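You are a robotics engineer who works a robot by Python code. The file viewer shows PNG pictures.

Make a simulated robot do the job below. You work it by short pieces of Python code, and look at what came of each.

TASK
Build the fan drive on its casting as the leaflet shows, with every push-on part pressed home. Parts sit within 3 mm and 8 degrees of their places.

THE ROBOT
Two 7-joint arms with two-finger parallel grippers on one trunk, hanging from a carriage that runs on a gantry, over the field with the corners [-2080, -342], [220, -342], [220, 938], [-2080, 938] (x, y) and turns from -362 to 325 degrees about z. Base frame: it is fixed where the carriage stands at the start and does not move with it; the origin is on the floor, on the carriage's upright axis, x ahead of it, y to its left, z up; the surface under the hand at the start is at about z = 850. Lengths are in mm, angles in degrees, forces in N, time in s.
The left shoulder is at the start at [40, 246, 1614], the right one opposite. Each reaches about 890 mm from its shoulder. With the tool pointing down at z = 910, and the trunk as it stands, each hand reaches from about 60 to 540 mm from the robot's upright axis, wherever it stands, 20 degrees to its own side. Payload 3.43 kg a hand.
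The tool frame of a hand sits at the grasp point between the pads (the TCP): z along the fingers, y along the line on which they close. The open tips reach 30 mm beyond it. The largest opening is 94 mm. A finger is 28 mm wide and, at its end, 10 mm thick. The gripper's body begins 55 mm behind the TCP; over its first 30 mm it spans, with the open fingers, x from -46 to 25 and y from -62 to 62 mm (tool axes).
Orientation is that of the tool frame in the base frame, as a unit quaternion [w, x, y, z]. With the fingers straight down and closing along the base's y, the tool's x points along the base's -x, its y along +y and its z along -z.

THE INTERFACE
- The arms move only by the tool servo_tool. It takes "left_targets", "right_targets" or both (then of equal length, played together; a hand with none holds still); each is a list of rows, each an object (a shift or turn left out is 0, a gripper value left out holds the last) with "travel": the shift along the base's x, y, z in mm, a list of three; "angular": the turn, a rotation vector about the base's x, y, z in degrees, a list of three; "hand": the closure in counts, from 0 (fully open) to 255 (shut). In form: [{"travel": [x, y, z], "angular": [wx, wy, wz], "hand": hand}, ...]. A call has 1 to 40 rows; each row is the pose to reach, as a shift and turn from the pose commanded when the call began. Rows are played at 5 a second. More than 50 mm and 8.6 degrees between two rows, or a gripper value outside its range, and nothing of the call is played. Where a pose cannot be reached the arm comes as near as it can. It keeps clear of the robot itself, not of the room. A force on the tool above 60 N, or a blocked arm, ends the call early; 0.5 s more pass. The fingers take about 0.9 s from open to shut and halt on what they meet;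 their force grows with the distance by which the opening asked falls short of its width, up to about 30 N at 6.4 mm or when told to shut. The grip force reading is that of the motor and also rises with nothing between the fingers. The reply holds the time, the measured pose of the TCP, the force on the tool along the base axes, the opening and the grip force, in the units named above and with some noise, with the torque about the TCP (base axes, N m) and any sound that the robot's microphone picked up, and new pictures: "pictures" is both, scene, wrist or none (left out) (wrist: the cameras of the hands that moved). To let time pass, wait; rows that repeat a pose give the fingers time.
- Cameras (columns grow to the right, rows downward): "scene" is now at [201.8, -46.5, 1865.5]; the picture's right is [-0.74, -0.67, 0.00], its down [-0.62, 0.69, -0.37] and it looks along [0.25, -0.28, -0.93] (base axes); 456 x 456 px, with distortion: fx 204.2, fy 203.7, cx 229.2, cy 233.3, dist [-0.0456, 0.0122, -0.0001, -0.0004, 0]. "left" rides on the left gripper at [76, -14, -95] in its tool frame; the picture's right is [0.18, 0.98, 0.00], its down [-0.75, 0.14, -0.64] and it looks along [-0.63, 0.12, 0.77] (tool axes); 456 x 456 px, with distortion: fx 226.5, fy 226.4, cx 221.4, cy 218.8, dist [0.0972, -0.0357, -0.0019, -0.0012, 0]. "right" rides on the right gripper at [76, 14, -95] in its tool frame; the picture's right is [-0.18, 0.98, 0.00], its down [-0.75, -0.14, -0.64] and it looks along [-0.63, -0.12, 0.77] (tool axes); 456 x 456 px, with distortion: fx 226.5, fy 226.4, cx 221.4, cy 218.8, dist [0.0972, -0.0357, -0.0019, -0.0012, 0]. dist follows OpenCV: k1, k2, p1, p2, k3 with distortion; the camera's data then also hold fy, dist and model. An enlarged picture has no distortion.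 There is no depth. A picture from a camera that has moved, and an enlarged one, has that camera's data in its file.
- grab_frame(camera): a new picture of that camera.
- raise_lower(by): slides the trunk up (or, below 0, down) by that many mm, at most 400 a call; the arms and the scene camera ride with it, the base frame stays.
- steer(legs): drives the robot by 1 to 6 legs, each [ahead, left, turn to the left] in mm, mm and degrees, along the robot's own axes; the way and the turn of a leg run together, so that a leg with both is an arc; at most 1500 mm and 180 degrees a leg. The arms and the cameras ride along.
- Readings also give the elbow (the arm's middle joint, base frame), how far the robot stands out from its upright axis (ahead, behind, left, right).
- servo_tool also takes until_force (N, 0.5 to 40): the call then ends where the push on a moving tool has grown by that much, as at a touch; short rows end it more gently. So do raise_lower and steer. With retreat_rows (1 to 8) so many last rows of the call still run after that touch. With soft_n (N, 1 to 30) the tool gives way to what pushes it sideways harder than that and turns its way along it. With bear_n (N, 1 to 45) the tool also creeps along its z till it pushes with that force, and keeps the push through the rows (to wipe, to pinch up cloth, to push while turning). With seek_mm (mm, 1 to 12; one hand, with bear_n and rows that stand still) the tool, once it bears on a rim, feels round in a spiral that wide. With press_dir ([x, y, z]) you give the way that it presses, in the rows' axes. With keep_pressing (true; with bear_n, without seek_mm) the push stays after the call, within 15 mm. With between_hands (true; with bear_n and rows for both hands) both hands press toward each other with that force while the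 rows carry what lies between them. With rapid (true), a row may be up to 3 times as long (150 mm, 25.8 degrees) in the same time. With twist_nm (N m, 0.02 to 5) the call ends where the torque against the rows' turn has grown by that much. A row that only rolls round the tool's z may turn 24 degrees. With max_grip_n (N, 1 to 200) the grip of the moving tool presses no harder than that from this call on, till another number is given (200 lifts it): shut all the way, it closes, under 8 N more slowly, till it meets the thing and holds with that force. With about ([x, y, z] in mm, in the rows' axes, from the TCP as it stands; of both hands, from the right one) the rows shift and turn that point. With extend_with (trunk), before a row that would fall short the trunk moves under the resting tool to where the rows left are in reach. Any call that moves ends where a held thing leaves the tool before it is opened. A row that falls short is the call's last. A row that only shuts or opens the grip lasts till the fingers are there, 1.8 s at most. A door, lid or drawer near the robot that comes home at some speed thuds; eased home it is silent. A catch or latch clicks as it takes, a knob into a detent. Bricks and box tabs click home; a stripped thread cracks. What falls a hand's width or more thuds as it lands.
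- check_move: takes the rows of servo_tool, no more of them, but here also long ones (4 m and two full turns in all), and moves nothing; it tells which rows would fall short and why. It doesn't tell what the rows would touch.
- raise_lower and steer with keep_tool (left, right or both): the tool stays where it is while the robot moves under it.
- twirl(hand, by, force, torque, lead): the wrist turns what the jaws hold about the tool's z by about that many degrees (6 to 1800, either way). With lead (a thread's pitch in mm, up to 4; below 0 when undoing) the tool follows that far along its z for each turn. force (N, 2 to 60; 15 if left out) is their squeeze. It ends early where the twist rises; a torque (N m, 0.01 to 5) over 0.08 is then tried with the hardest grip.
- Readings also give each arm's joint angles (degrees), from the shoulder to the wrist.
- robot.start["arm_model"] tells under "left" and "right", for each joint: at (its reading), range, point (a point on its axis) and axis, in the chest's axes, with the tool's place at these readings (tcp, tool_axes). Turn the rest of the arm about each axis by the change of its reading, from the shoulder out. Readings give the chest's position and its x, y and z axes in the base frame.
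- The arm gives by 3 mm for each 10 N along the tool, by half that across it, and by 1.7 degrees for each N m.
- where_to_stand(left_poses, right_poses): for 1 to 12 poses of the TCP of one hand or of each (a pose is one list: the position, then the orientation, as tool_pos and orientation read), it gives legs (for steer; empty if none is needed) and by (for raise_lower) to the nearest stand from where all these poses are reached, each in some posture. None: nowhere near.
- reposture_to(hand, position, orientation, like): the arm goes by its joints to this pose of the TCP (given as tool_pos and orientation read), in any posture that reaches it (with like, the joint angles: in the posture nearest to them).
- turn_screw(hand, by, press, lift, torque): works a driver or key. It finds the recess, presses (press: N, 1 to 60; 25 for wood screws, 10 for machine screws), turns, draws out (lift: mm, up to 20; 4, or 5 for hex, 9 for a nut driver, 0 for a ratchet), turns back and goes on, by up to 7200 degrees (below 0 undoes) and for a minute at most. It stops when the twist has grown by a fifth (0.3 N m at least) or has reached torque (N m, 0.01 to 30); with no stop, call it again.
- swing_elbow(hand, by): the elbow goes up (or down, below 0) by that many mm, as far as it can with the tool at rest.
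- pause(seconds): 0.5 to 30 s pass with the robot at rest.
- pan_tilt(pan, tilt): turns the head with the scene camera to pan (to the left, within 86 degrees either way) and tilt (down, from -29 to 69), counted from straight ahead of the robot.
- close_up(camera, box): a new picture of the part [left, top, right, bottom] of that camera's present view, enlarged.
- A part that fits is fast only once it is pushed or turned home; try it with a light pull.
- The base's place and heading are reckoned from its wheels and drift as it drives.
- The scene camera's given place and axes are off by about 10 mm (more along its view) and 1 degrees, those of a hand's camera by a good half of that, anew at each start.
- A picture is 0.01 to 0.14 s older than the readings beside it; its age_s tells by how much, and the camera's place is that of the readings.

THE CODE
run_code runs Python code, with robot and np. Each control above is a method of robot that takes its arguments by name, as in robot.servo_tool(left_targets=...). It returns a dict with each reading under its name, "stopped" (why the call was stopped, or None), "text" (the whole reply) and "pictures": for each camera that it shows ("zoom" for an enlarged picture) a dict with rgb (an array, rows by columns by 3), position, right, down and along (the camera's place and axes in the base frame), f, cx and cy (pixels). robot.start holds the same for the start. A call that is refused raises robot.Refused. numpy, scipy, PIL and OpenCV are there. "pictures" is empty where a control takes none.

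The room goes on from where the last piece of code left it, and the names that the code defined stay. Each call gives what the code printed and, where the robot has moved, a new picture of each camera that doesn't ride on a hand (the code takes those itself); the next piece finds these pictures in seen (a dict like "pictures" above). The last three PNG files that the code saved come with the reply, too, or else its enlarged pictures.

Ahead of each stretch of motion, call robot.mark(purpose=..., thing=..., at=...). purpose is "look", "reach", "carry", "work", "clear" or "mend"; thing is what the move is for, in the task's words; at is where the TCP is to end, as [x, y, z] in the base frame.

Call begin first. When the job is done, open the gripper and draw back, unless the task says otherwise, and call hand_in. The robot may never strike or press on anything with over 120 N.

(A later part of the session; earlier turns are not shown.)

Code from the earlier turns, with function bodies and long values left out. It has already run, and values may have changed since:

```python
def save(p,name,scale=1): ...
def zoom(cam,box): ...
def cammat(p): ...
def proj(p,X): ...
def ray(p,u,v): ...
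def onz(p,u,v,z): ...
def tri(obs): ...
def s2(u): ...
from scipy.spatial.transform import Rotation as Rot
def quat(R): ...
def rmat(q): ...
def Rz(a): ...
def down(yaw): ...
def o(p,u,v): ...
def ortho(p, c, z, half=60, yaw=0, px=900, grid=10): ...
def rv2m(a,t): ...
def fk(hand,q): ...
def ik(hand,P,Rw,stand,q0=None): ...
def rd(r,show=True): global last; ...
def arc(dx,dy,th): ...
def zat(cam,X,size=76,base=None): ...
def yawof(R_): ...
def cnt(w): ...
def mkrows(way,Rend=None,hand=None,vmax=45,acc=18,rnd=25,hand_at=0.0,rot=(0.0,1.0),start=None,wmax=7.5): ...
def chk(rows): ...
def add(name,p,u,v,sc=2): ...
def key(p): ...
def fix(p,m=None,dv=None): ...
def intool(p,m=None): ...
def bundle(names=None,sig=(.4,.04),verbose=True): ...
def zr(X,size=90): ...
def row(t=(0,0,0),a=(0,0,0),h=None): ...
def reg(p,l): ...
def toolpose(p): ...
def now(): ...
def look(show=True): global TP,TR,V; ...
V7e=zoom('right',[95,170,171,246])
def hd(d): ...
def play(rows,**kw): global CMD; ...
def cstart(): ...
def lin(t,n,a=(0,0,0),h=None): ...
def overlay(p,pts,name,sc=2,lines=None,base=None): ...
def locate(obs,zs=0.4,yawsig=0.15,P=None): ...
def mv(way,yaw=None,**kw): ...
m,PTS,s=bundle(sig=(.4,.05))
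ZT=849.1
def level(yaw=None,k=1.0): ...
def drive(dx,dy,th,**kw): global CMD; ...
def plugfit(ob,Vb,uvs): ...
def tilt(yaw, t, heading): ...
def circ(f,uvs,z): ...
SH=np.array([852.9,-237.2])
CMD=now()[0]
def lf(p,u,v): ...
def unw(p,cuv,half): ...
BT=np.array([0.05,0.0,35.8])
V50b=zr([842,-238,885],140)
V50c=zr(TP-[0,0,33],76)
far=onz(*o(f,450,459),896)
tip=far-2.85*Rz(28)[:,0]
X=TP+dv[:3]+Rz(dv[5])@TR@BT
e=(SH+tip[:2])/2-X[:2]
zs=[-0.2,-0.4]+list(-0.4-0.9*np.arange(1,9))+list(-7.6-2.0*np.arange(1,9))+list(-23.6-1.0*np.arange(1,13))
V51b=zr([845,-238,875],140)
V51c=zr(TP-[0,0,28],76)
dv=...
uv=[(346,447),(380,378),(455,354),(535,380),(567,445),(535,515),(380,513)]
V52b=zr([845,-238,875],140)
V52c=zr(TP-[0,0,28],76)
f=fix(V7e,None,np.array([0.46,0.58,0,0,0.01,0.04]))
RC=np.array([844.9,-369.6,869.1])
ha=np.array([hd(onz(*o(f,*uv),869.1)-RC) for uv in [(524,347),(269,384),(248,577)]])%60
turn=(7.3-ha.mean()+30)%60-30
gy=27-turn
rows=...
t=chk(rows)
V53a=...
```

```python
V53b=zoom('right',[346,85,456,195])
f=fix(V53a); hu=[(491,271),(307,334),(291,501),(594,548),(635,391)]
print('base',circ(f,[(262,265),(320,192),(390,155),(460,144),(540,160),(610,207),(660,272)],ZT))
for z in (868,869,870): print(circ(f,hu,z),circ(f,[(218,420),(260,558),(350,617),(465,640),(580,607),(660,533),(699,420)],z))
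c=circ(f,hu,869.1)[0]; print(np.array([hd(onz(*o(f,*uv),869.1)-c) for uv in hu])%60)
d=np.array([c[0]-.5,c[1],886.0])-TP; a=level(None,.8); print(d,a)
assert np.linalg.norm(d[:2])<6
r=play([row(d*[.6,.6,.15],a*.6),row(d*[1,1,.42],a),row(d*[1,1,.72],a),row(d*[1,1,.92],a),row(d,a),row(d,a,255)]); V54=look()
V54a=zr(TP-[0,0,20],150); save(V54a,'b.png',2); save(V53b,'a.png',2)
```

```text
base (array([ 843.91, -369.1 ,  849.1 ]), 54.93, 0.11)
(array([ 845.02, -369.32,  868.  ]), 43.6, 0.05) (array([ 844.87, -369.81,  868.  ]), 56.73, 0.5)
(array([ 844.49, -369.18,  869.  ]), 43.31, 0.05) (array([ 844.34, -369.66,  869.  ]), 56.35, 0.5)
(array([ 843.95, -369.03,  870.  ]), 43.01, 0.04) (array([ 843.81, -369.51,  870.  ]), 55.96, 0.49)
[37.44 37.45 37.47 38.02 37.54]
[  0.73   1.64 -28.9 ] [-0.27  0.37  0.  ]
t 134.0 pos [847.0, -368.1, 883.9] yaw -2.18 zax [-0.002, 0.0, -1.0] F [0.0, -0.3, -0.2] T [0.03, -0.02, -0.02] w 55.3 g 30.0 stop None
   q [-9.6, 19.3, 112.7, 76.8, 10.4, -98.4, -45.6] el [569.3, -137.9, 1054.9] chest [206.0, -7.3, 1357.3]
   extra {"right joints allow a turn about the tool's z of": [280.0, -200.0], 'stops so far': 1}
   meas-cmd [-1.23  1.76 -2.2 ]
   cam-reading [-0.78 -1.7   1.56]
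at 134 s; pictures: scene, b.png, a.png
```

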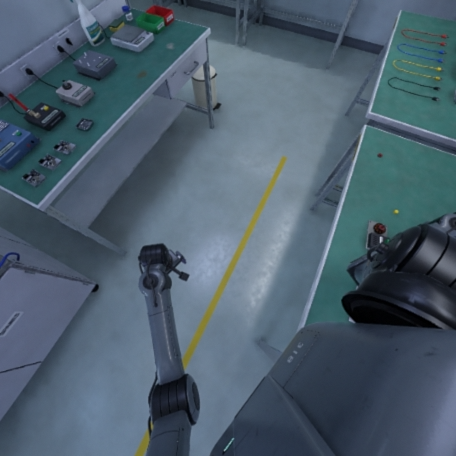

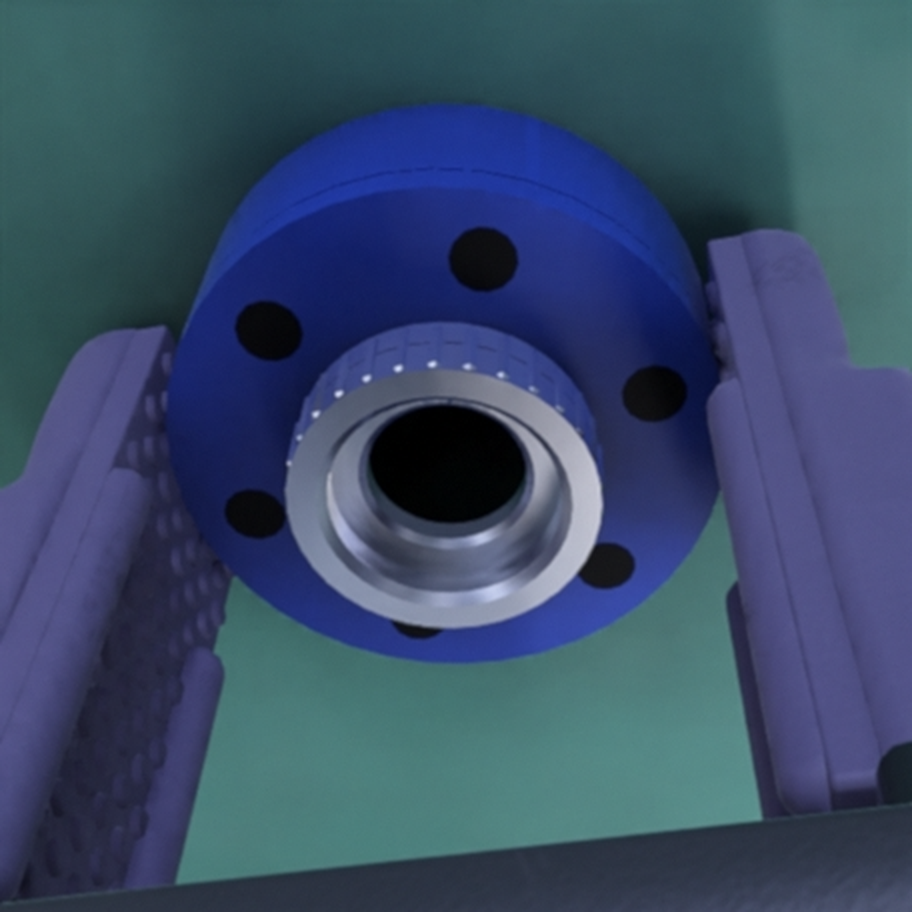

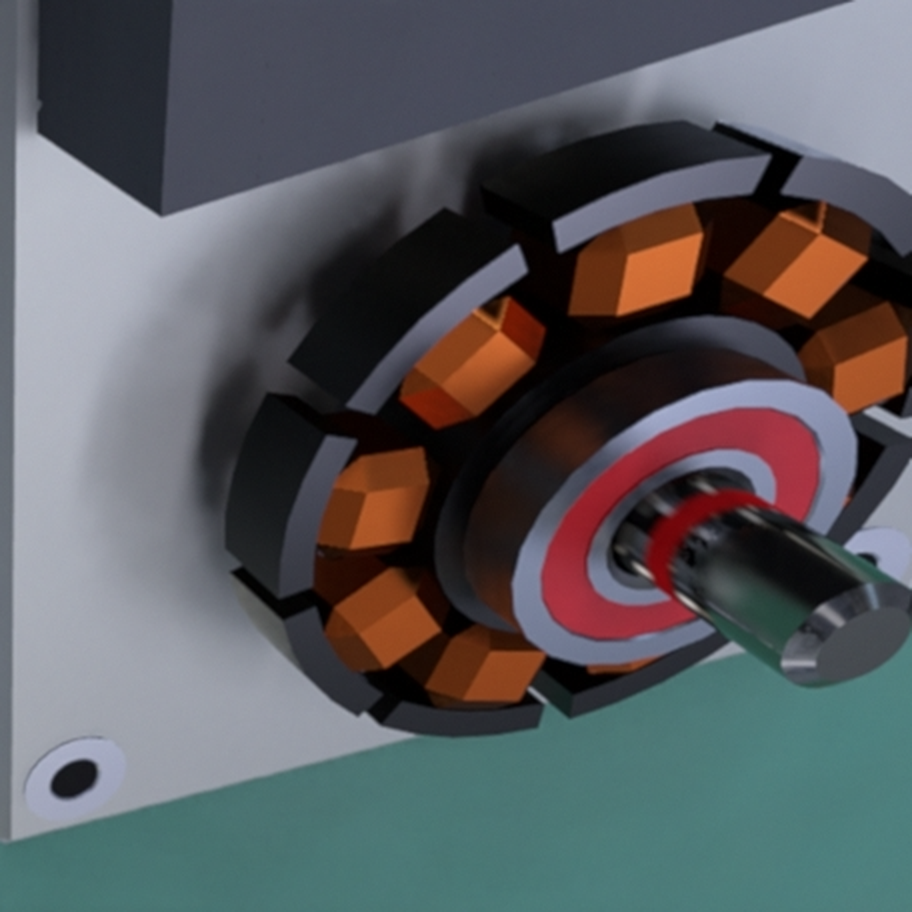

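```python
t=intool(V54a); hu=[(483,259),(268,330),(255,514),(606,565),(654,394)]
for z in (14.5,15.5,16.5): print(circ(t,hu,z),circ(t,[(166,420),(232,577),(330,637),(455,662),(580,637),(680,564),(718,497)],z),circ(t,[(222,236),(270,168),(350,120),(440,103),(540,118),(620,165),(680,232)],z+20),circ(t,[(284,495),(435,367),(603,495),(450,629),(340,593),(560,592)],z-9))
RT=np.r_[circ(t,hu,15.5)[0][:2],28]
SHB=SH+[1.2,-0.4]
T=SHB-(down(27)@RT)[:2]
robot.mark(purpose='carry',thing='rotor',at=[float(T[0]),float(T[1]),894])
rows=mv([[CMD[0],CMD[1]+3,945],[T[0]+1.3,T[1]-1.7,941]],27.0,acc=11,rot=(.1,.85),rnd=28); t=chk(rows)
if 'every row' in t:
    r=play(rows); V55=look()
    V55b=zr([845,-238,890],170); save(V55b,'a.png',2)
```

```text
(array([ 3.  ,  0.19, 14.5 ]), 42.34, 0.01) (array([ 3.13,  0.14, 14.5 ]), 55.18, 0.18) (array([ 3.  ,  0.16, 34.5 ]), 54.92, 0.08) (array([3.09, 0.33, 5.5 ]), 29.87, 0.05)
(array([ 2.36,  0.01, 15.5 ]), 42.71, 0.01) (array([ 2.49, -0.04, 15.5 ]), 55.66, 0.19) (array([ 2.45,  0.01, 35.5 ]), 55.33, 0.09) (array([2.4 , 0.14, 6.5 ]), 30.15, 0.05)
(array([ 1.72, -0.16, 16.5 ]), 43.07, 0.01) (array([ 1.85, -0.21, 16.5 ]), 56.13, 0.19) (array([ 1.91, -0.14, 36.5 ]), 55.73, 0.09) (array([ 1.71, -0.05,  7.5 ]), 30.43, 0.05)
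9 rows: every row is in reach
t 136.1 pos [855.2, -235.6, 940.5] yaw 26.60 zax [-0.0054, -0.0033, -1.0] F [0.2, -1.1, -1.0] T [0.0, 0.02, 0.01] w 55.3 g 30.0 stop None
   q [-2.8, 11.4, 99.5, 98.8, 1.3, -110.7, -53.4] el [540.3, -86.4, 1034.9] chest [205.9, -7.1, 1357.3]
   extra {"right joints allow a turn about the tool's z of": [10.0, -150.0], 'stops so far': 1}
   meas-cmd [-2.31  2.64 -0.5 ]
   cam-reading [ 0.03 -0.78 -0.51]
at 136 s; pictures: scene, a.png
```

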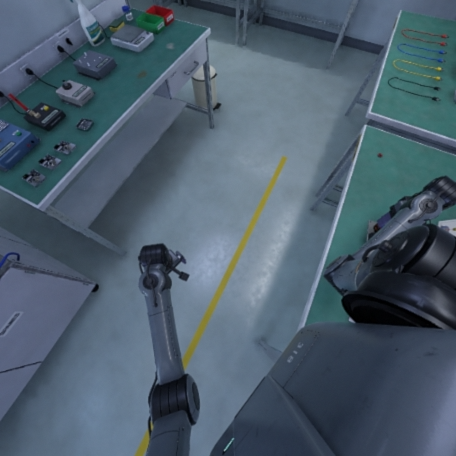

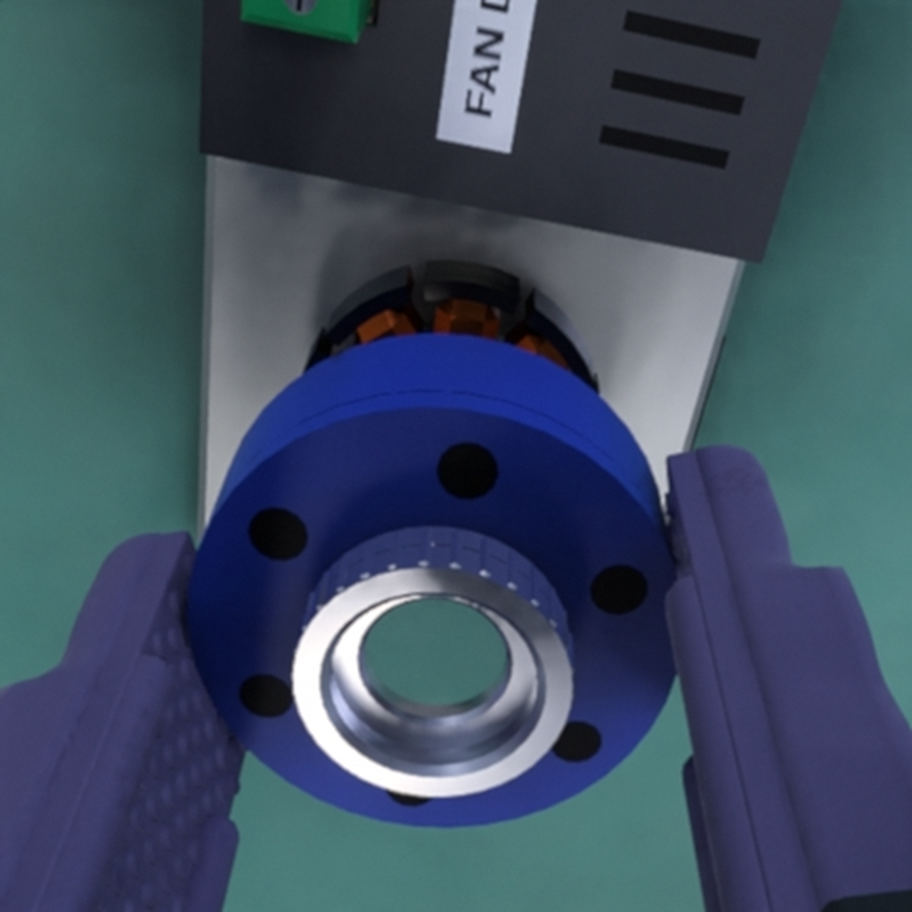

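```python
dv=locate([('L3',V55b,511,153),('L4',V55b,436,139),('CV4',V55b,199,152),('CV3',V55b,763,264),('VA',V55b,599,143),('VB',V55b,725,169)],zs=1.2,yawsig=1.5)
X=TP+dv[:3]+Rz(dv[5])@TR@RT; e=SH-X[:2]; print(X,e)
assert np.linalg.norm(e)<5
d=np.r_[e,906.5-(TP[2]+dv[2])]; a=level(26.8,.7)
r=play([row(d*[.7,.7,.08],a*.6),row(d*[1,1,.25],a),row(d*[1,1,.5],a),row(d*[1,1,.75],a),row(d*[1,1,.92],a),row(d,a)]); V56=look()
V56b=zr([847,-238,882],170); V56c=zr([853,-238,896],76); save(V56b,'a.png',2); save(V56c,'b.png',2)
```

```text
view shift [-0.87  0.04 -1.13  0.71] -> tool [ 854.33 -235.56  939.37] res [-0.5  1.2  0.3  0.6  0.3 -0.8 -0.5 -1.2 -0.2 -0.   0.7  0.  -0.9  0.5]
[ 852.08 -236.72  911.39] [ 0.82 -0.48]
t 137.7 pos [857.7, -237.9, 907.5] yaw 27.07 zax [0.0024, -0.0015, -1.0] F [-0.5, 0.5, 0.2] T [-0.01, 0.02, -0.03] w 55.3 g 30.2 stop None
   q [-2.1, 10.6, 100.0, 94.7, 1.1, -105.4, -54.3] el [538.6, -79.8, 1033.5] chest [205.9, -7.2, 1357.3]
   extra {"right joints allow a turn about the tool's z of": [20.0, -160.0], 'stops so far': 1}
   meas-cmd [-0.64  0.81 -0.63]
   cam-reading [ 0.07 -1.94  0.88]
at 138 s; pictures: scene, a.png, b.png
```

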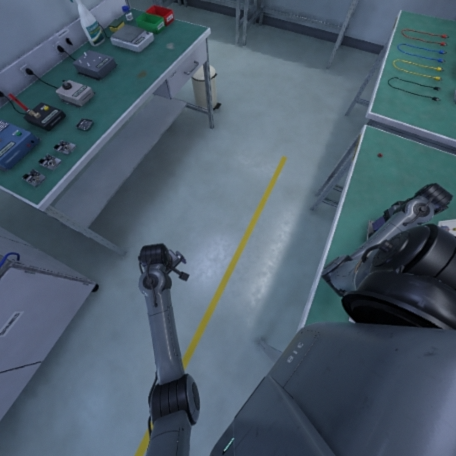

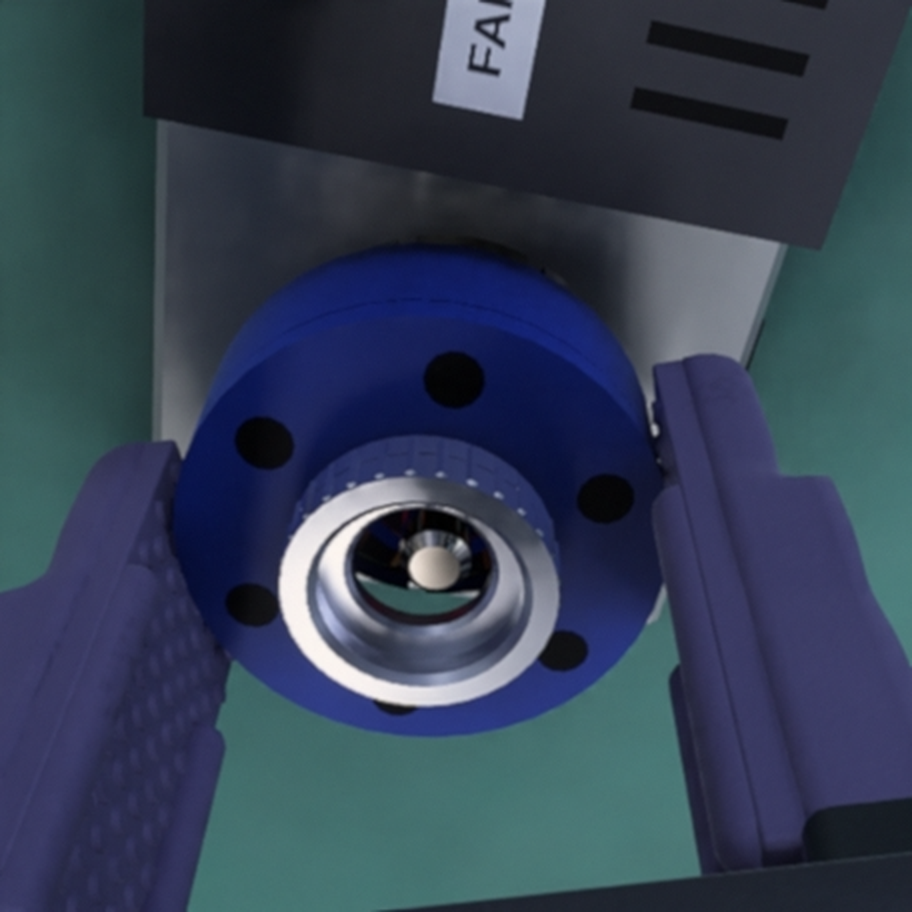

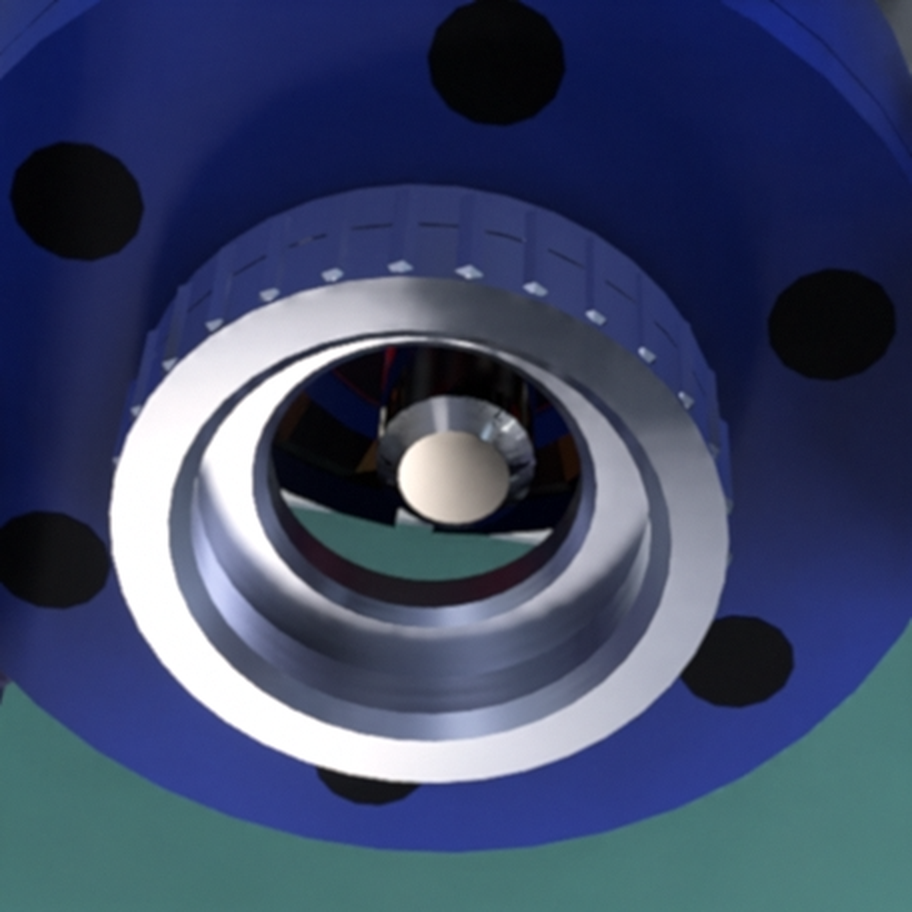

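```python
dv=locate([('L3',V56b,523,120),('L4',V56b,432,102),('CV4',V56b,142,115),('CV3',V56b,821,251),('VA',V56b,630,107),('VB',V56b,783,140),('shaft',V56c,454,478)],zs=1.2,yawsig=1.5)
f=fix(V56c,None,dv); zt=TP[2]+dv[2]
print(circ(f,[(109,520),(420,276),(729,530),(435,783),(215,712),(650,710)],zt-6.5))
for dz in (13,13.5,14): print('floor',circ(f,[(251,485),(425,338),(597,485),(430,626)],zt-dz))
X=TP+dv[:3]+Rz(dv[5])@TR@RT; e=SH-X[:2]; print(X,e)
assert np.linalg.norm(e)<3
zs=[0,-0.4]+list(-0.4-1.0*np.arange(1,22))
rows=[row((e[0],e[1],z)) for z in zs]
r=play(rows,until_force=10,soft_n=1.5); V57=look()
V57b=zr([847,-238,878],170); V57c=zr([853,-238,888],76); save(V57b,'a.png',2); save(V57c,'b.png',2)
```

```text
view shift [-0.85  0.73 -1.11  0.49] -> tool [ 856.85 -237.17  906.39] res [-0.7  1.   0.2  0.8  0.9 -0.4  0.8 -1.7 -0.1  0.5  0.6 -0.2 -0.7 -0.1
 -0.9  0.3]
(array([ 854.74, -238.1 ,  899.89]), 29.96, 0.06)
floor (array([ 855.67, -237.99,  893.39]), 17.47, 0.01)
floor (array([ 856.  , -237.92,  892.89]), 17.54, 0.01)
floor (array([ 856.34, -237.85,  892.39]), 17.62, 0.01)
[ 854.82 -238.3   878.39] [-1.92  1.1 ]
t 141.9 pos [856.2, -237.7, 894.8] yaw 27.07 zax [0.0024, -0.0015, -1.0] F [-1.2, 0.0, 1.2] T [0.0, 0.02, 0.02] w 55.3 g 30.3 stop stopped in row 19 (right hand): the force on the tool changed by as much as was asked; the commanded pose now lies on the row's line, as far along as the tool got
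   q [-1.9, 9.9, 100.0, 93.7, 1.1, -103.6, -54.2] el [534.6, -77.7, 1029.3] chest [206.0, -7.3, 1357.1]
   extra {"right joints allow a turn about the tool's z of": [30.0, -170.0], 'stops so far': 1, 'stopped in row 19 (right hand)': "the force on the tool changed by as much as was asked; the commanded pose now lies on the row's line, as far along as the tool got"}
   meas-cmd [-0.21 -0.08  0.  ]
   cam-reading [-0.89  0.03 -0.03]
at 142 s; pictures: scene, a.png, b.png
```

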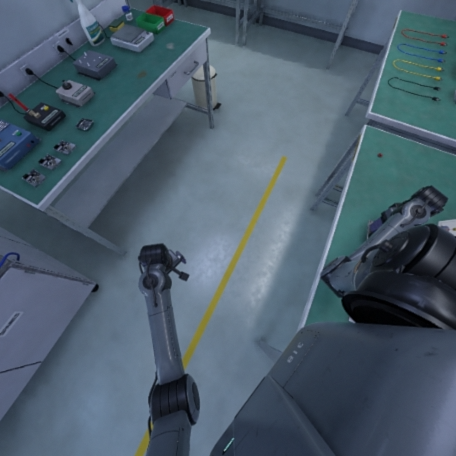

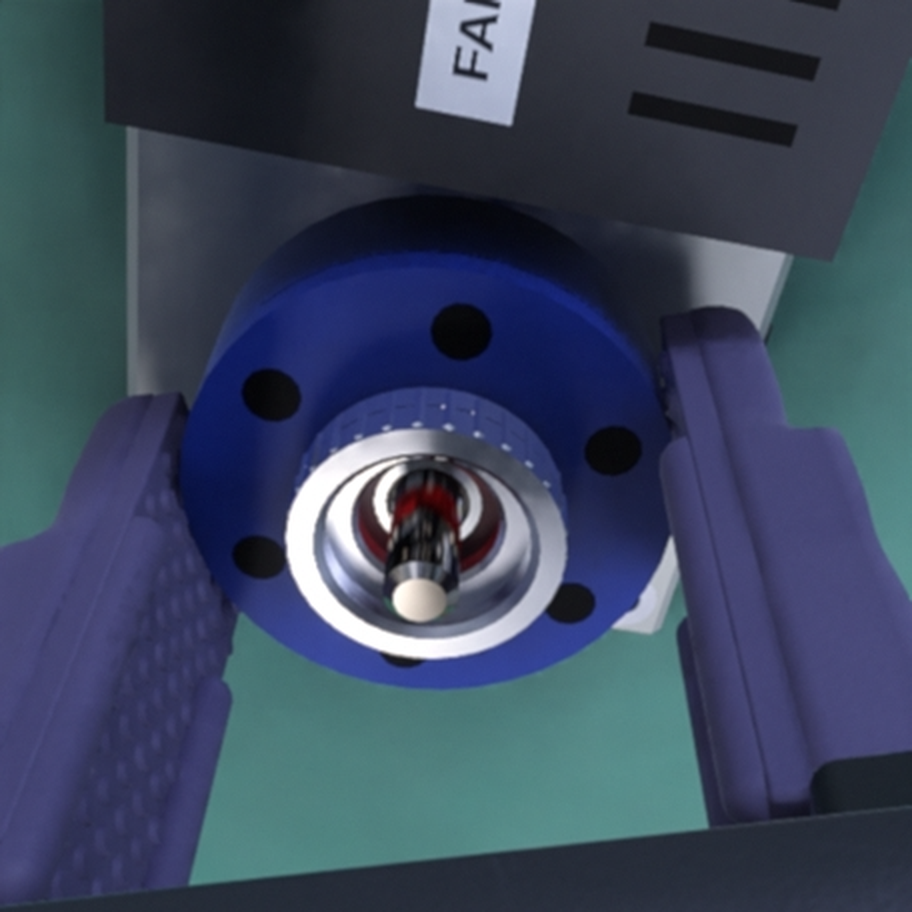

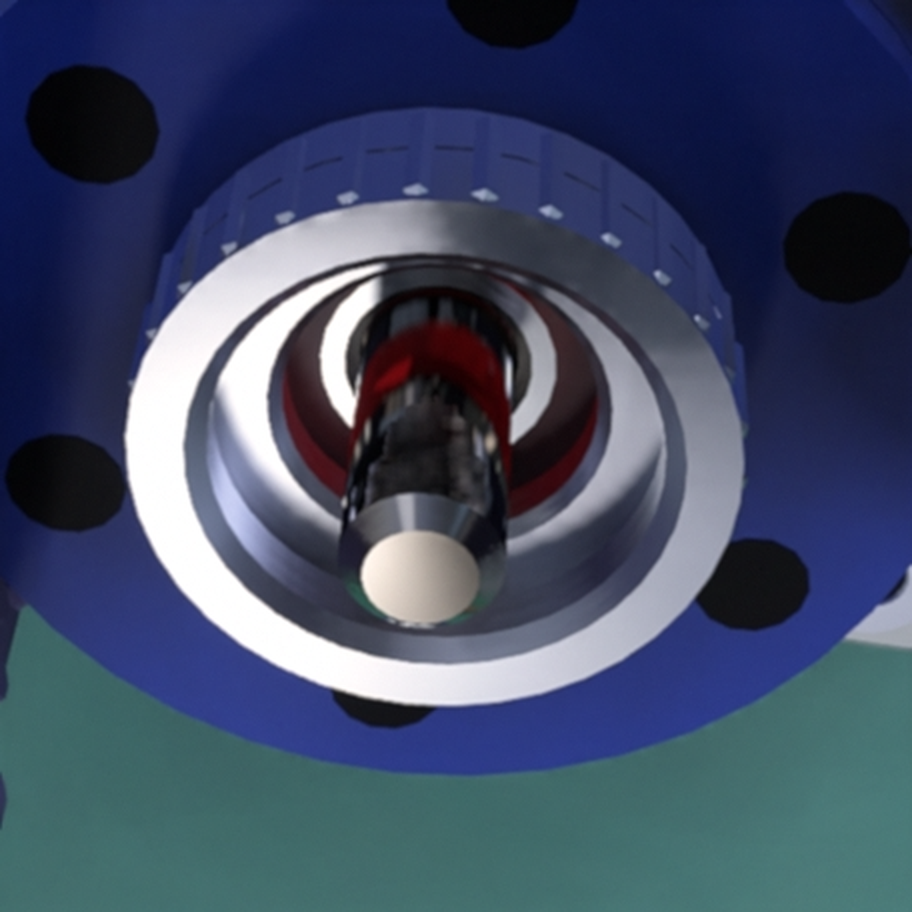

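```python
dv=locate([('L3',V57b,512,126),('L4',V57b,414,107),('CV4',V57b,104,121),('CV3',V57b,832,263),('VA',V57b,627,113),('VB',V57b,792,147),('shaft',V57c,420,579)],zs=1.2,yawsig=1.5)
f=fix(V57c,None,dv); zt=TP[2]+dv[2]
print('hub',circ(f,[(125,443),(436,199),(745,450),(450,706)],zt-6.5))
for z in (880,881,882): print('floor',circ(f,[(267,408),(440,261),(612,408),(330,510),(560,505)],z))
for z in (877,878): print('web bottom',circ(f,[(285,375),(310,440),(345,468),(512,482),(560,455),(597,395)],z),'bearing',circ(f,[(319,365),(435,266),(559,365),(350,425),(530,425)],z))
robot.mark(purpose='work',thing='rotor',at=[856,-238,894])
r=play([row((0,0,-3)),row((0,0,-5.5)),row((0,0,-7.5)),row((0,0,-9)),row((0,0,-9))]); V58=look()
V58c=zr([853,-238,888],76); save(V58c,'b.png',2)
```

```text
view shift [-1.35  1.83 -0.72  0.5 ] -> tool [ 854.85 -235.87  894.08] res [-0.6  1.2  0.5  1.   0.6 -0.5  0.8 -2.  -0.1  0.3  0.3 -0.1 -0.8 -0.1
 -0.6  0.3]
hub (array([ 852.72, -236.84,  887.58]), 29.94, 0.0)
floor (array([ 854.26, -236.63,  880.  ]), 17.44, 0.07)
floor (array([ 853.58, -236.77,  881.  ]), 17.29, 0.07)
floor (array([ 852.91, -236.91,  882.  ]), 17.14, 0.07)
web bottom (array([ 853.86, -236.81,  877.  ]), 16.37, 0.11) bearing (array([ 853.74, -236.93,  877.  ]), 12.13, 0.11)
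web bottom (array([ 853.21, -236.95,  878.  ]), 16.24, 0.11) bearing (array([ 853.09, -237.07,  878.  ]), 12.03, 0.11)
t 143.0 pos [856.7, -237.8, 894.4] yaw 27.07 zax [0.0, 0.0, -1.0] F [-7.2, 1.2, 21.4] T [0.06, 0.22, -0.01] w 55.3 g 30.1 stop None
   q [-2.0, 9.9, 99.9, 93.5, 1.0, -103.5, -54.1] el [534.6, -77.7, 1029.3] chest [206.3, -7.5, 1357.5]
   extra {"right joints allow a turn about the tool's z of": [40.0, -170.0], 'stops so far': 1}
   meas-cmd [ 0.29 -0.18  8.6 ]
   cam-reading [-1.1   0.27 -0.01]
at 143 s; pictures: scene, b.png
```

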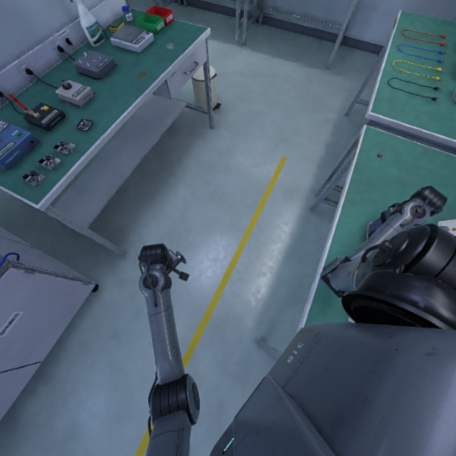

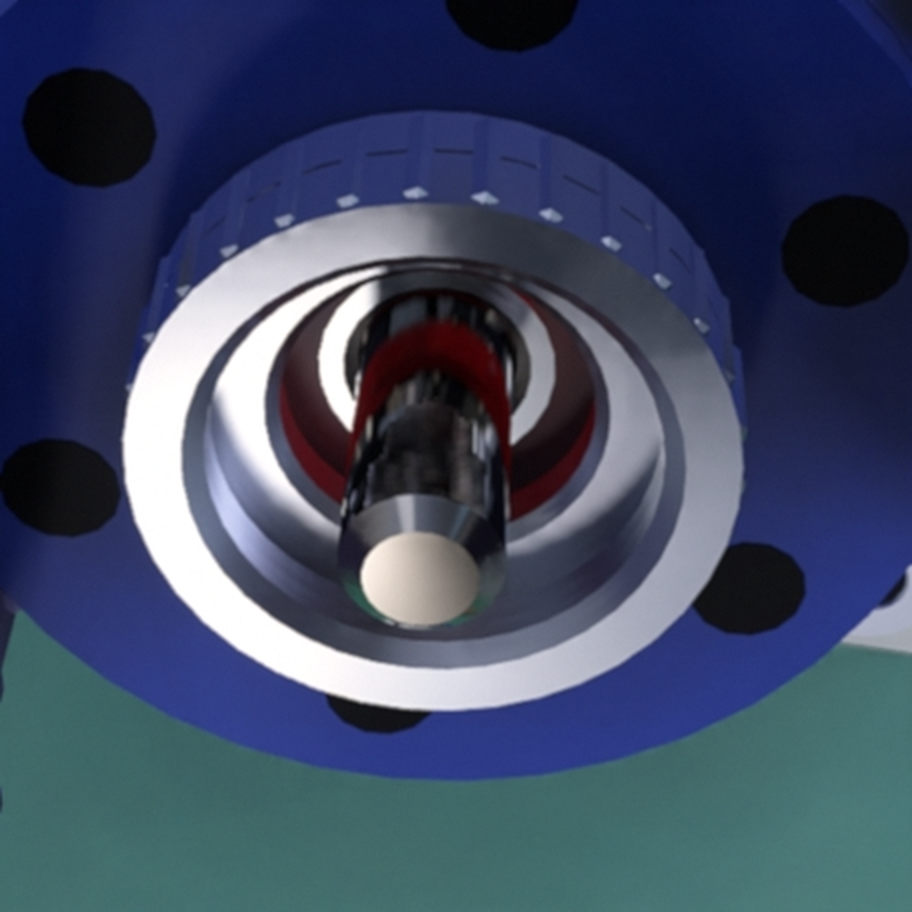

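```python
robot.mark(purpose='clear',thing='rotor',at=[856,-238,942])
r=play([row((0,0,4.5)),row((0,0,8.7)),row((0,0,8.7),h=cnt(64)),row((0,0,10)),row((0,0,19)),row((0,0,35)),row((0,0,49)),row((0,0,56))]); V59=look()
V59b=zr([845,-238,878],150); save(V59b,'a.png',2)
# probe the trunk's lower end with check_move (nothing moves)
A=np.array(last['chest axes']).T; ch=np.array(last['chest position']); lp=np.array(last['left_tool_pos'])
for xy in [(0,0),(-60,40),(60,0)]:
    way=[ch+A@[300,100,-760],ch+A@[xy[0],xy[1],-800]]+[ch+A@[xy[0],xy[1],-800+20*i] for i in range(1,24)]
    print(xy,robot.check_move(left_targets=[row(w-lp) for w in way])['text'])
```

```text
t 145.5 pos [854.7, -235.8, 944.0] yaw 27.07 zax [0.0019, 0.0005, -1.0] F [0.5, 0.4, 0.1] T [0.02, 0.01, 0.0] w 63.9 g 0.1 stop None
   q [-2.3, 11.6, 100.0, 99.2, 0.9, -110.9, -54.0] el [544.3, -85.5, 1033.9] chest [205.9, -7.2, 1357.3]
   extra {"right joints allow a turn about the tool's z of": [10.0, -140.0], 'stops so far': 1}
   meas-cmd [-1.71  1.82  2.2 ]
   cam-reading [ 0.85 -0.18 -1.58]
(0, 0) left hand would fall short: row 23, 24, 25 (row 23: joint 6 at its end (1 is at the shoulder); short by 16.0 mm and 0.0 degrees; the last pose is in reach with the trunk moved by 50.0 mm; with extend_with the robot looks for a place from which the rows are in reach)
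(-60, 40) left hand would fall short: row 23, 24, 25 (row 23: joint 6 at its end (1 is at the shoulder); short by 8.0 mm and 0.0 degrees; the last pose is in reach with the trunk moved by 50.0 mm; with extend_with the robot looks for a place from which the rows are in reach)
(60, 0) left hand would fall short: row 23, 24, 25 (row 23: joint 6 at its end (1 is at the shoulder); short by 9.0 mm and 0.0 degrees; the last pose is in reach with the trunk moved by 50.0 mm; with extend_with the robot looks for a place from which the rows are in reach)
at 145 s; pictures: scene, a.png
```

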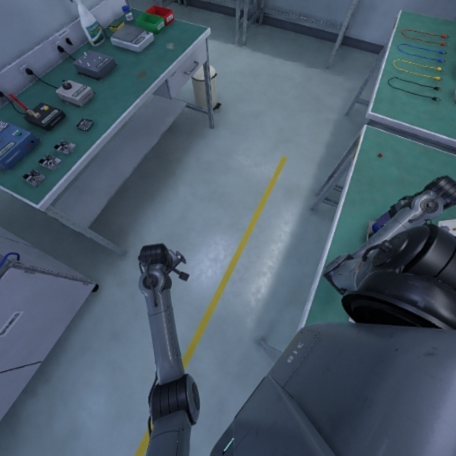

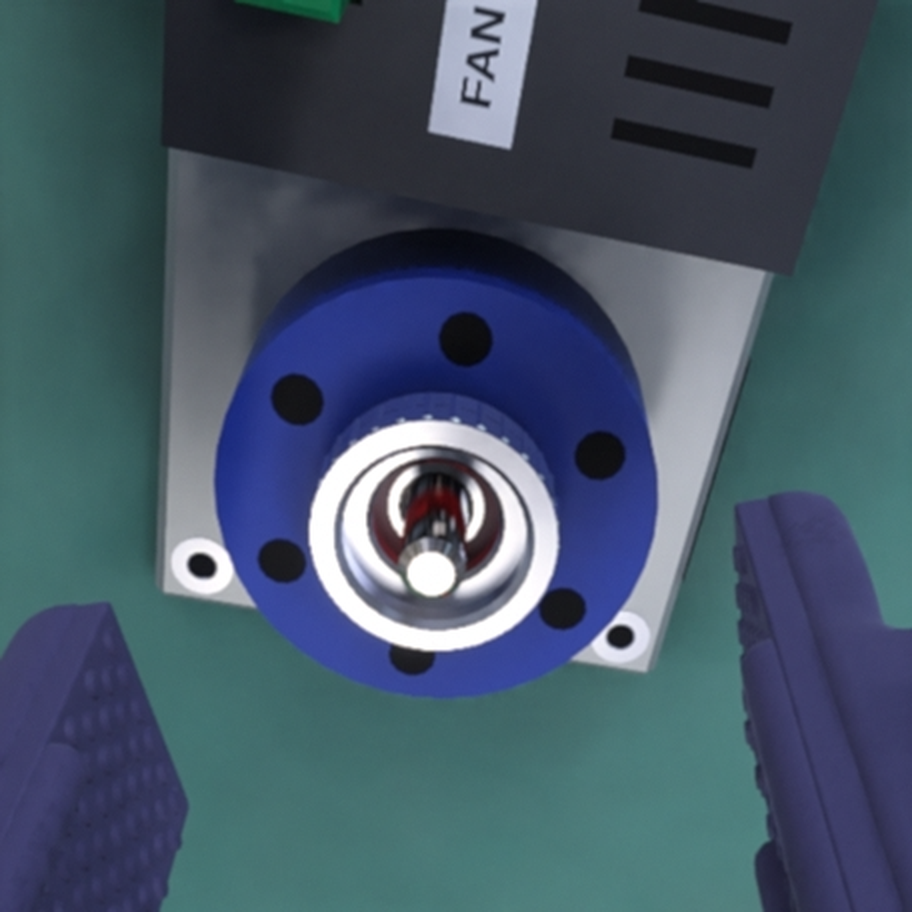

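```python
ob=[('L3',V59b,512,149),('L4',V59b,428,132),('CV4',V59b,162,145),('CV3',V59b,794,274),('VA',V59b,610,137),('VB',V59b,753,169),('shaft',V59b,431,574),('scr2',V59b,202,566),('scr1',V59b,621,637)]
dv59=locate(ob,zs=1.2,yawsig=1.5)
f=fix(V59b,None,dv59); hu=[(466,339),(297,399),(282,561),(563,609),(599,455)]
for z in (878,879): print(circ(f,hu,z))
c=circ(f,hu,878.5)[0]; print(np.array([hd(onz(*o(f,*uv),878.5)-c) for uv in hu])%60)
S5=robot.grab_frame(camera='scene')['pictures']['scene']; print('cart wheel',onz(S5,96,288,30))
s5a=zat('scene',[1130,-240,855],90,S5); save(s5a,'a.png',2)
COR=np.array([-13.6,0,30.8])
def tpose(cor,t_,hdg,yaw=None):
    R_=tilt(hdg+180 if yaw is None else yaw,t_,hdg); return np.array(cor,float)-R_@COR,R_
for zc_,cor,t_,hdg in [(1357,[1190,-185,900],42,-25),(1357,[1170,-185,900],42,-25),(1120,[1190,-185,900],42,-25),(1120,[1170,-185,900],42,-25),(1120,[1262,-179,850],42,-25),(1120,[1262,-179,850],44,-25),(1140,[1262,-179,850],44,-25),(1357,[854,-237,900],43,-50)]:
    P,R_=tpose(cor,t_,hdg); q,e,el=ik('right',P,R_,(206,-7,73.7,zc_),q0=[0,50,90,30,-15,-50,-155]); print(zc_,cor,t_,q.round(0),round(e,1),el.round(0))
```

```text
view shift [ 0.45  0.88 -1.95  0.49] -> tool [ 855.15 -234.92  942.05] res [-0.6  1.1  0.2  0.8 -0.  -0.5 -0.4 -0.7  0.2  0.3  0.3 -0.6  0.3 -0.2
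  0.3 -0.8 -0.2  0.3 -1.6  0.3]
(array([ 853.44, -237.21,  878.  ]), 43.01, 0.04)
(array([ 852.98, -237.31,  879.  ]), 42.75, 0.04)
[6.97 7.08 7.28 7.41 7.5 ]
cart wheel [  32.17 1173.79   30.  ]
1357 [1190, -185, 900] 42 [-21.  60.  39.  35. -25. -35. -92.] 0.0 [ 735. -154. 1206.]
1357 [1170, -185, 900] 42 [ -26.   52.   50.   47.  -22.  -43. -100.] 0.0 [ 707. -178. 1178.]
1120 [1190, -185, 900] 42 [ -22.   60.   82.   60.  -44.  -71. -108.] 0.0 [ 735. -173.  985.]
1120 [1170, -185, 900] 42 [ -20.   56.   84.   67.  -47.  -75. -108.] 0.0 [ 724. -173.  964.]
1120 [1262, -179, 850] 42 [   4.   74.   51.   21.  -20.  -51. -127.] 0.1 [ 780. -107. 1052.]
1120 [1262, -179, 850] 44 [  -5.   74.   51.   25.  -25.  -48. -117.] 0.1 [ 777. -118. 1049.]
1140 [1262, -179, 850] 44 [  -1.   73.   48.   23.  -21.  -47. -120.] 0.1 [ 776. -112. 1061.]
1357 [854, -237, 900] 43 [ -49.    7.   49.  114.   25.  -79. -115.] 0.0 [ 446. -284. 1122.]
at 145 s; pictures: a.png
```

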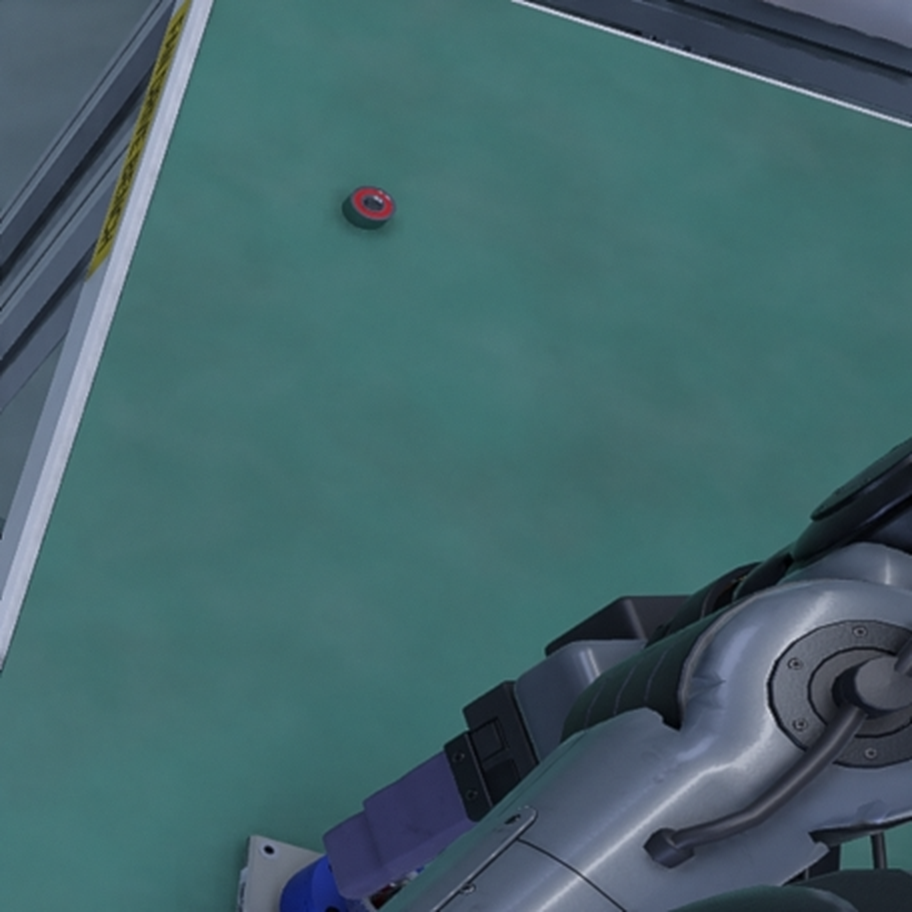

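```python
E5=PTS['scr1']+[1,-0.6,0]-onz(*o(s5a,269,850),854.75); BA=onz(*o(s5a,373,203),856.1)+E5; print(BA,E5)
def posepath(fn,n,hand=None,hand_at=0,ease=3):
    v=np.array([min(1,(i+.7)/ease,(n-i-.3)/ease) for i in range(n)]); ss=np.cumsum(v)/v.sum()
    P0,R0=fn(0); rows=[]; prev=(P0,R0); mx=[0,0]
    for s_ in ss:
        P,R_=fn(s_); rows.append(row(P-P0,np.degrees(Rot.from_matrix(R_@R0.T).as_rotvec()),hand if s_>=hand_at else None))
        mx=[max(mx[0],np.linalg.norm(P-prev[0])),max(mx[1],np.degrees(Rot.from_matrix(R_@prev[1].T).magnitude()))]; prev=(P,R_)
    print('max step',np.round(mx,1),np.max(np.linalg.norm(np.diff([[0,0,0]]+[r_['angular'] for r_ in rows],axis=0),axis=1)).round(1)); return rows
P0=now()[0]; TL=43; HG=-20
P1,R1_=tpose([1185,-183,900],TL,HG)
def fn(s): return P0+(P1-P0)*s+np.array([0,0,12])*np.sin(np.pi*s), tilt(27+(160-27)*s,TL*s,HG)
rows=posepath(fn,20,hand=cnt(42),hand_at=.3); chk(rows)
```

```text
[1263.84 -179.34  856.07] [-9.92 -0.63 -0.03]
max step [18.9  8. ] 8.2
20 rows: every row is in reach
at 145 s; pictures: scene
```

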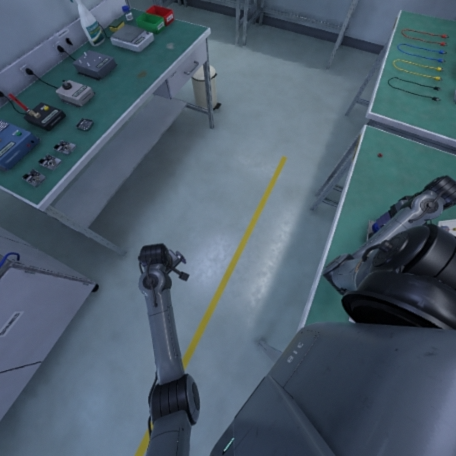

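```python
PG,RG=tpose([BA[0],BA[1],850],TL,HG)
robot.mark(purpose='reach',thing='second bearing',at=[float(x) for x in PG])
r=play(rows); V60=look(); save(V60,'a.png',2)
print(np.degrees(Rot.from_matrix(R1_@TR.T).as_rotvec()),TP-P1)
q0=last['right_joint angles']
for zc_ in (1180,1150,1130):
    q,e,el=ik('right',TP,TR,(206,-7,73.7,zc_),q0=q0); 
    sh=np.array([453,-38,zc_]); w=TP-190*TR[:,2]; D=np.linalg.norm(w-sh); al=np.arccos((340**2+D**2-363**2)/(2*340*D))+np.arcsin((sh[2]-w[2])/D)
    print(zc_,q.round(0),el.round(0),'lowest possible elbow',round(zc_-340*np.sin(al)), 'wrist dist at grasp',np.linalg.norm(PG-190*RG[:,2]-sh).round(1))
```

```text
t 149.9 pos [1176.5, -180.0, 929.8] yaw 160.20 zax [0.6414, -0.2309, -0.7316] F [0.2, 0.0, 0.4] T [0.0, 0.03, 0.01] w 42.2 g 0.0 stop None
   q [-18.8, 51.2, 53.8, 41.5, -17.3, -39.2, -116.3] el [708.9, -157.6, 1168.9] chest [205.9, -7.3, 1357.4]
   extra {"right joints allow a turn about the tool's z of": [360.0, -150.0], 'stops so far': 1}
   meas-cmd [0.18 1.03 0.2 ]
   cam-reading [-0.64 -0.86  0.24]
[-0.01 -0.02 -0.2 ] [ 1.89 -0.78 -2.  ]
1180 [ -26.   54.   78.   62.  -39.  -61. -111.] [ 714. -187. 1020.] lowest possible elbow 964 wrist dist at grasp 703.3
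1150 [ -25.   55.   81.   63.  -43.  -65. -112.] [ 720. -183.  996.] lowest possible elbow 942 wrist dist at grasp 697.1
1130 [ -23.   57.   83.   63.  -45.  -67. -112.] [ 724. -180.  981.] lowest possible elbow 929 wrist dist at grasp 693.7
at 150 s; pictures: scene, a.png
```

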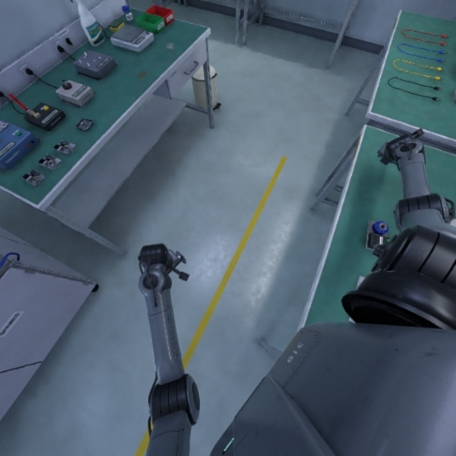

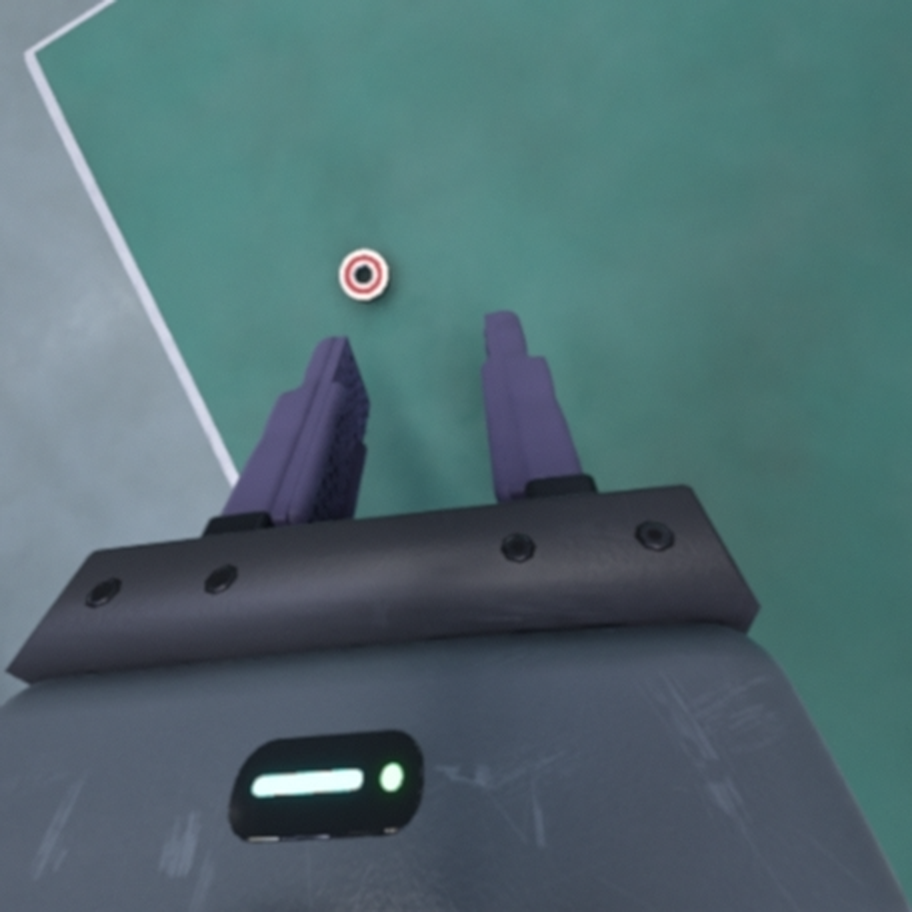

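```python
V60a=zr(BA,76); print(onz(*o(fix(V60),364,275),856.1))
off=CMD-now()[0]
r=rd(robot.raise_lower(by=-225,keep_tool='right')); CMD=now()[0]+off; print(r['left_tool_pos'],r['left_elbow'])
V61=look(); V61a=zr(BA,76); save(V61a,'a.png',2)
```

```text
[1257.58 -178.04  856.1 ]
t 153.7 pos [1175.6, -179.0, 931.0] yaw 160.14 zax [0.6415, -0.2297, -0.7319] F [0.8, 0.3, 1.0] T [0.0, -0.01, -0.01] w 42.2 g 0.0 stop None
   q [-21.5, 55.5, 82.9, 64.1, -42.3, -68.1, -115.2] el [724.5, -177.3, 977.7] chest [206.9, -6.8, 1132.7]
   extra {'stops so far': 1}
[353.5, 432.1, 614.6] [80.8, 190.7, 822.3]
   cam-reading [-0.16 -2.06 -0.02]
at 154 s; pictures: scene, a.png
```

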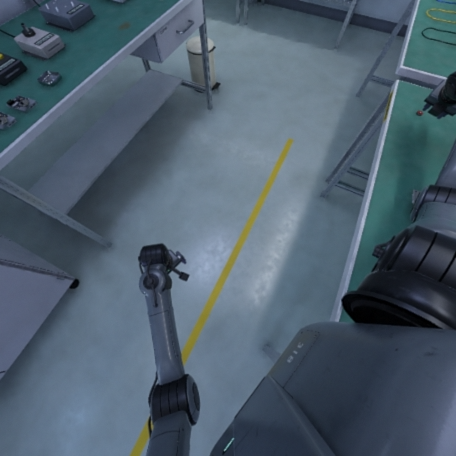

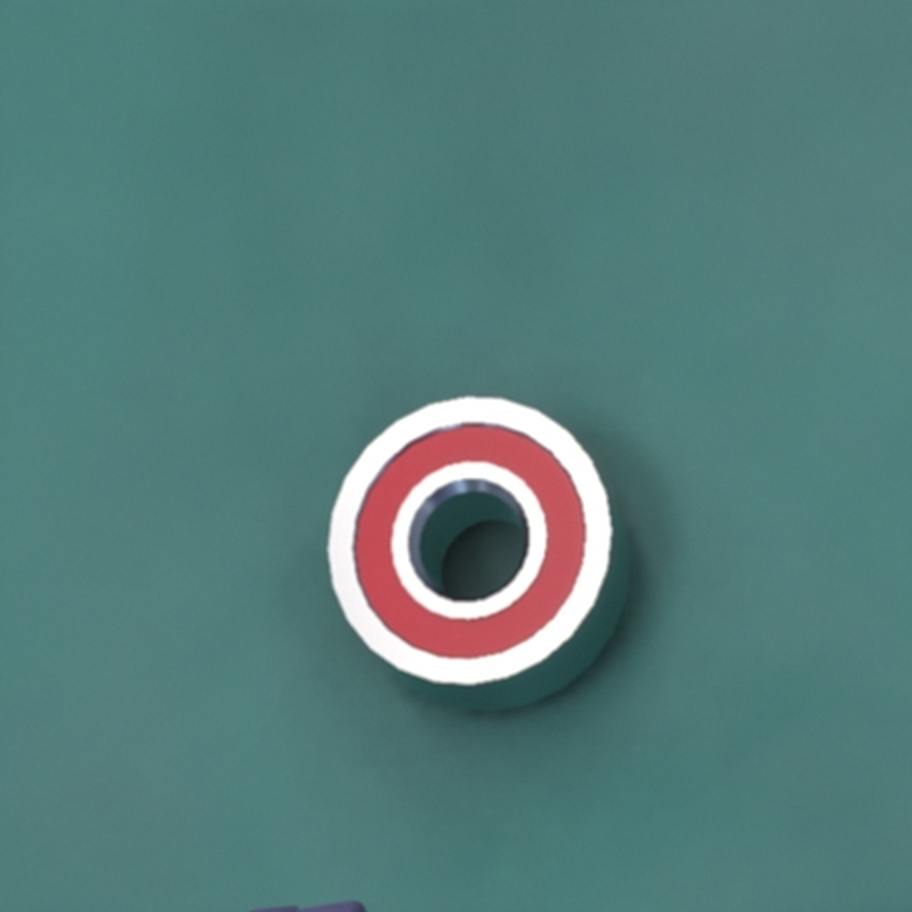

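```python
f=fix(V61a); uv=[(328,548),(475,396),(612,535),(465,686),(372,440),(570,640),(575,435),(368,645)]
for z in (855,856.1,857): print(circ(f,uv,z))
BA=circ(f,uv,856.1)[0]
PG,RG=tpose([BA[0],BA[1],864],TL,HG)
rows=mkrows([PG+[-8,0,22],PG],None,acc=10,rnd=15)
t=robot.check_move(right_targets=rows+[row(np.array(rows[-1]['travel'])+[3,0,-17])])['text']; print(t)
if 'every row' in t:
    r=play(rows); V62=look(); V62a=zr(BA,90); save(V62a,'a.png',2); print('corner',TP+TR@COR)
```

```text
(array([1257.57, -177.07,  855.  ]), 22.46, 0.06)
(array([1257.02, -177.16,  856.1 ]), 22.33, 0.06)
(array([1256.57, -177.24,  857.  ]), 22.23, 0.06)
every row is in reach
t 155.2 pos [1245.2, -174.3, 895.3] yaw 160.14 zax [0.6415, -0.2297, -0.7319] F [-0.2, -0.1, 0.0] T [0.0, 0.02, -0.03] w 42.2 g 0.2 stop None
   q [-12.3, 71.3, 62.0, 30.2, -29.1, -48.7, -120.4] el [771.4, -133.0, 1049.5] chest [207.1, -6.7, 1132.8]
   extra {"right joints allow a turn about the tool's z of": [360.0, -80.0], 'stops so far': 1}
   meas-cmd [-1.25  0.11 -0.3 ]
   cam-reading [ 0.96 -0.1  -0.56]
corner [1255.6  -177.97  863.49]
at 155 s; pictures: scene, a.png
```

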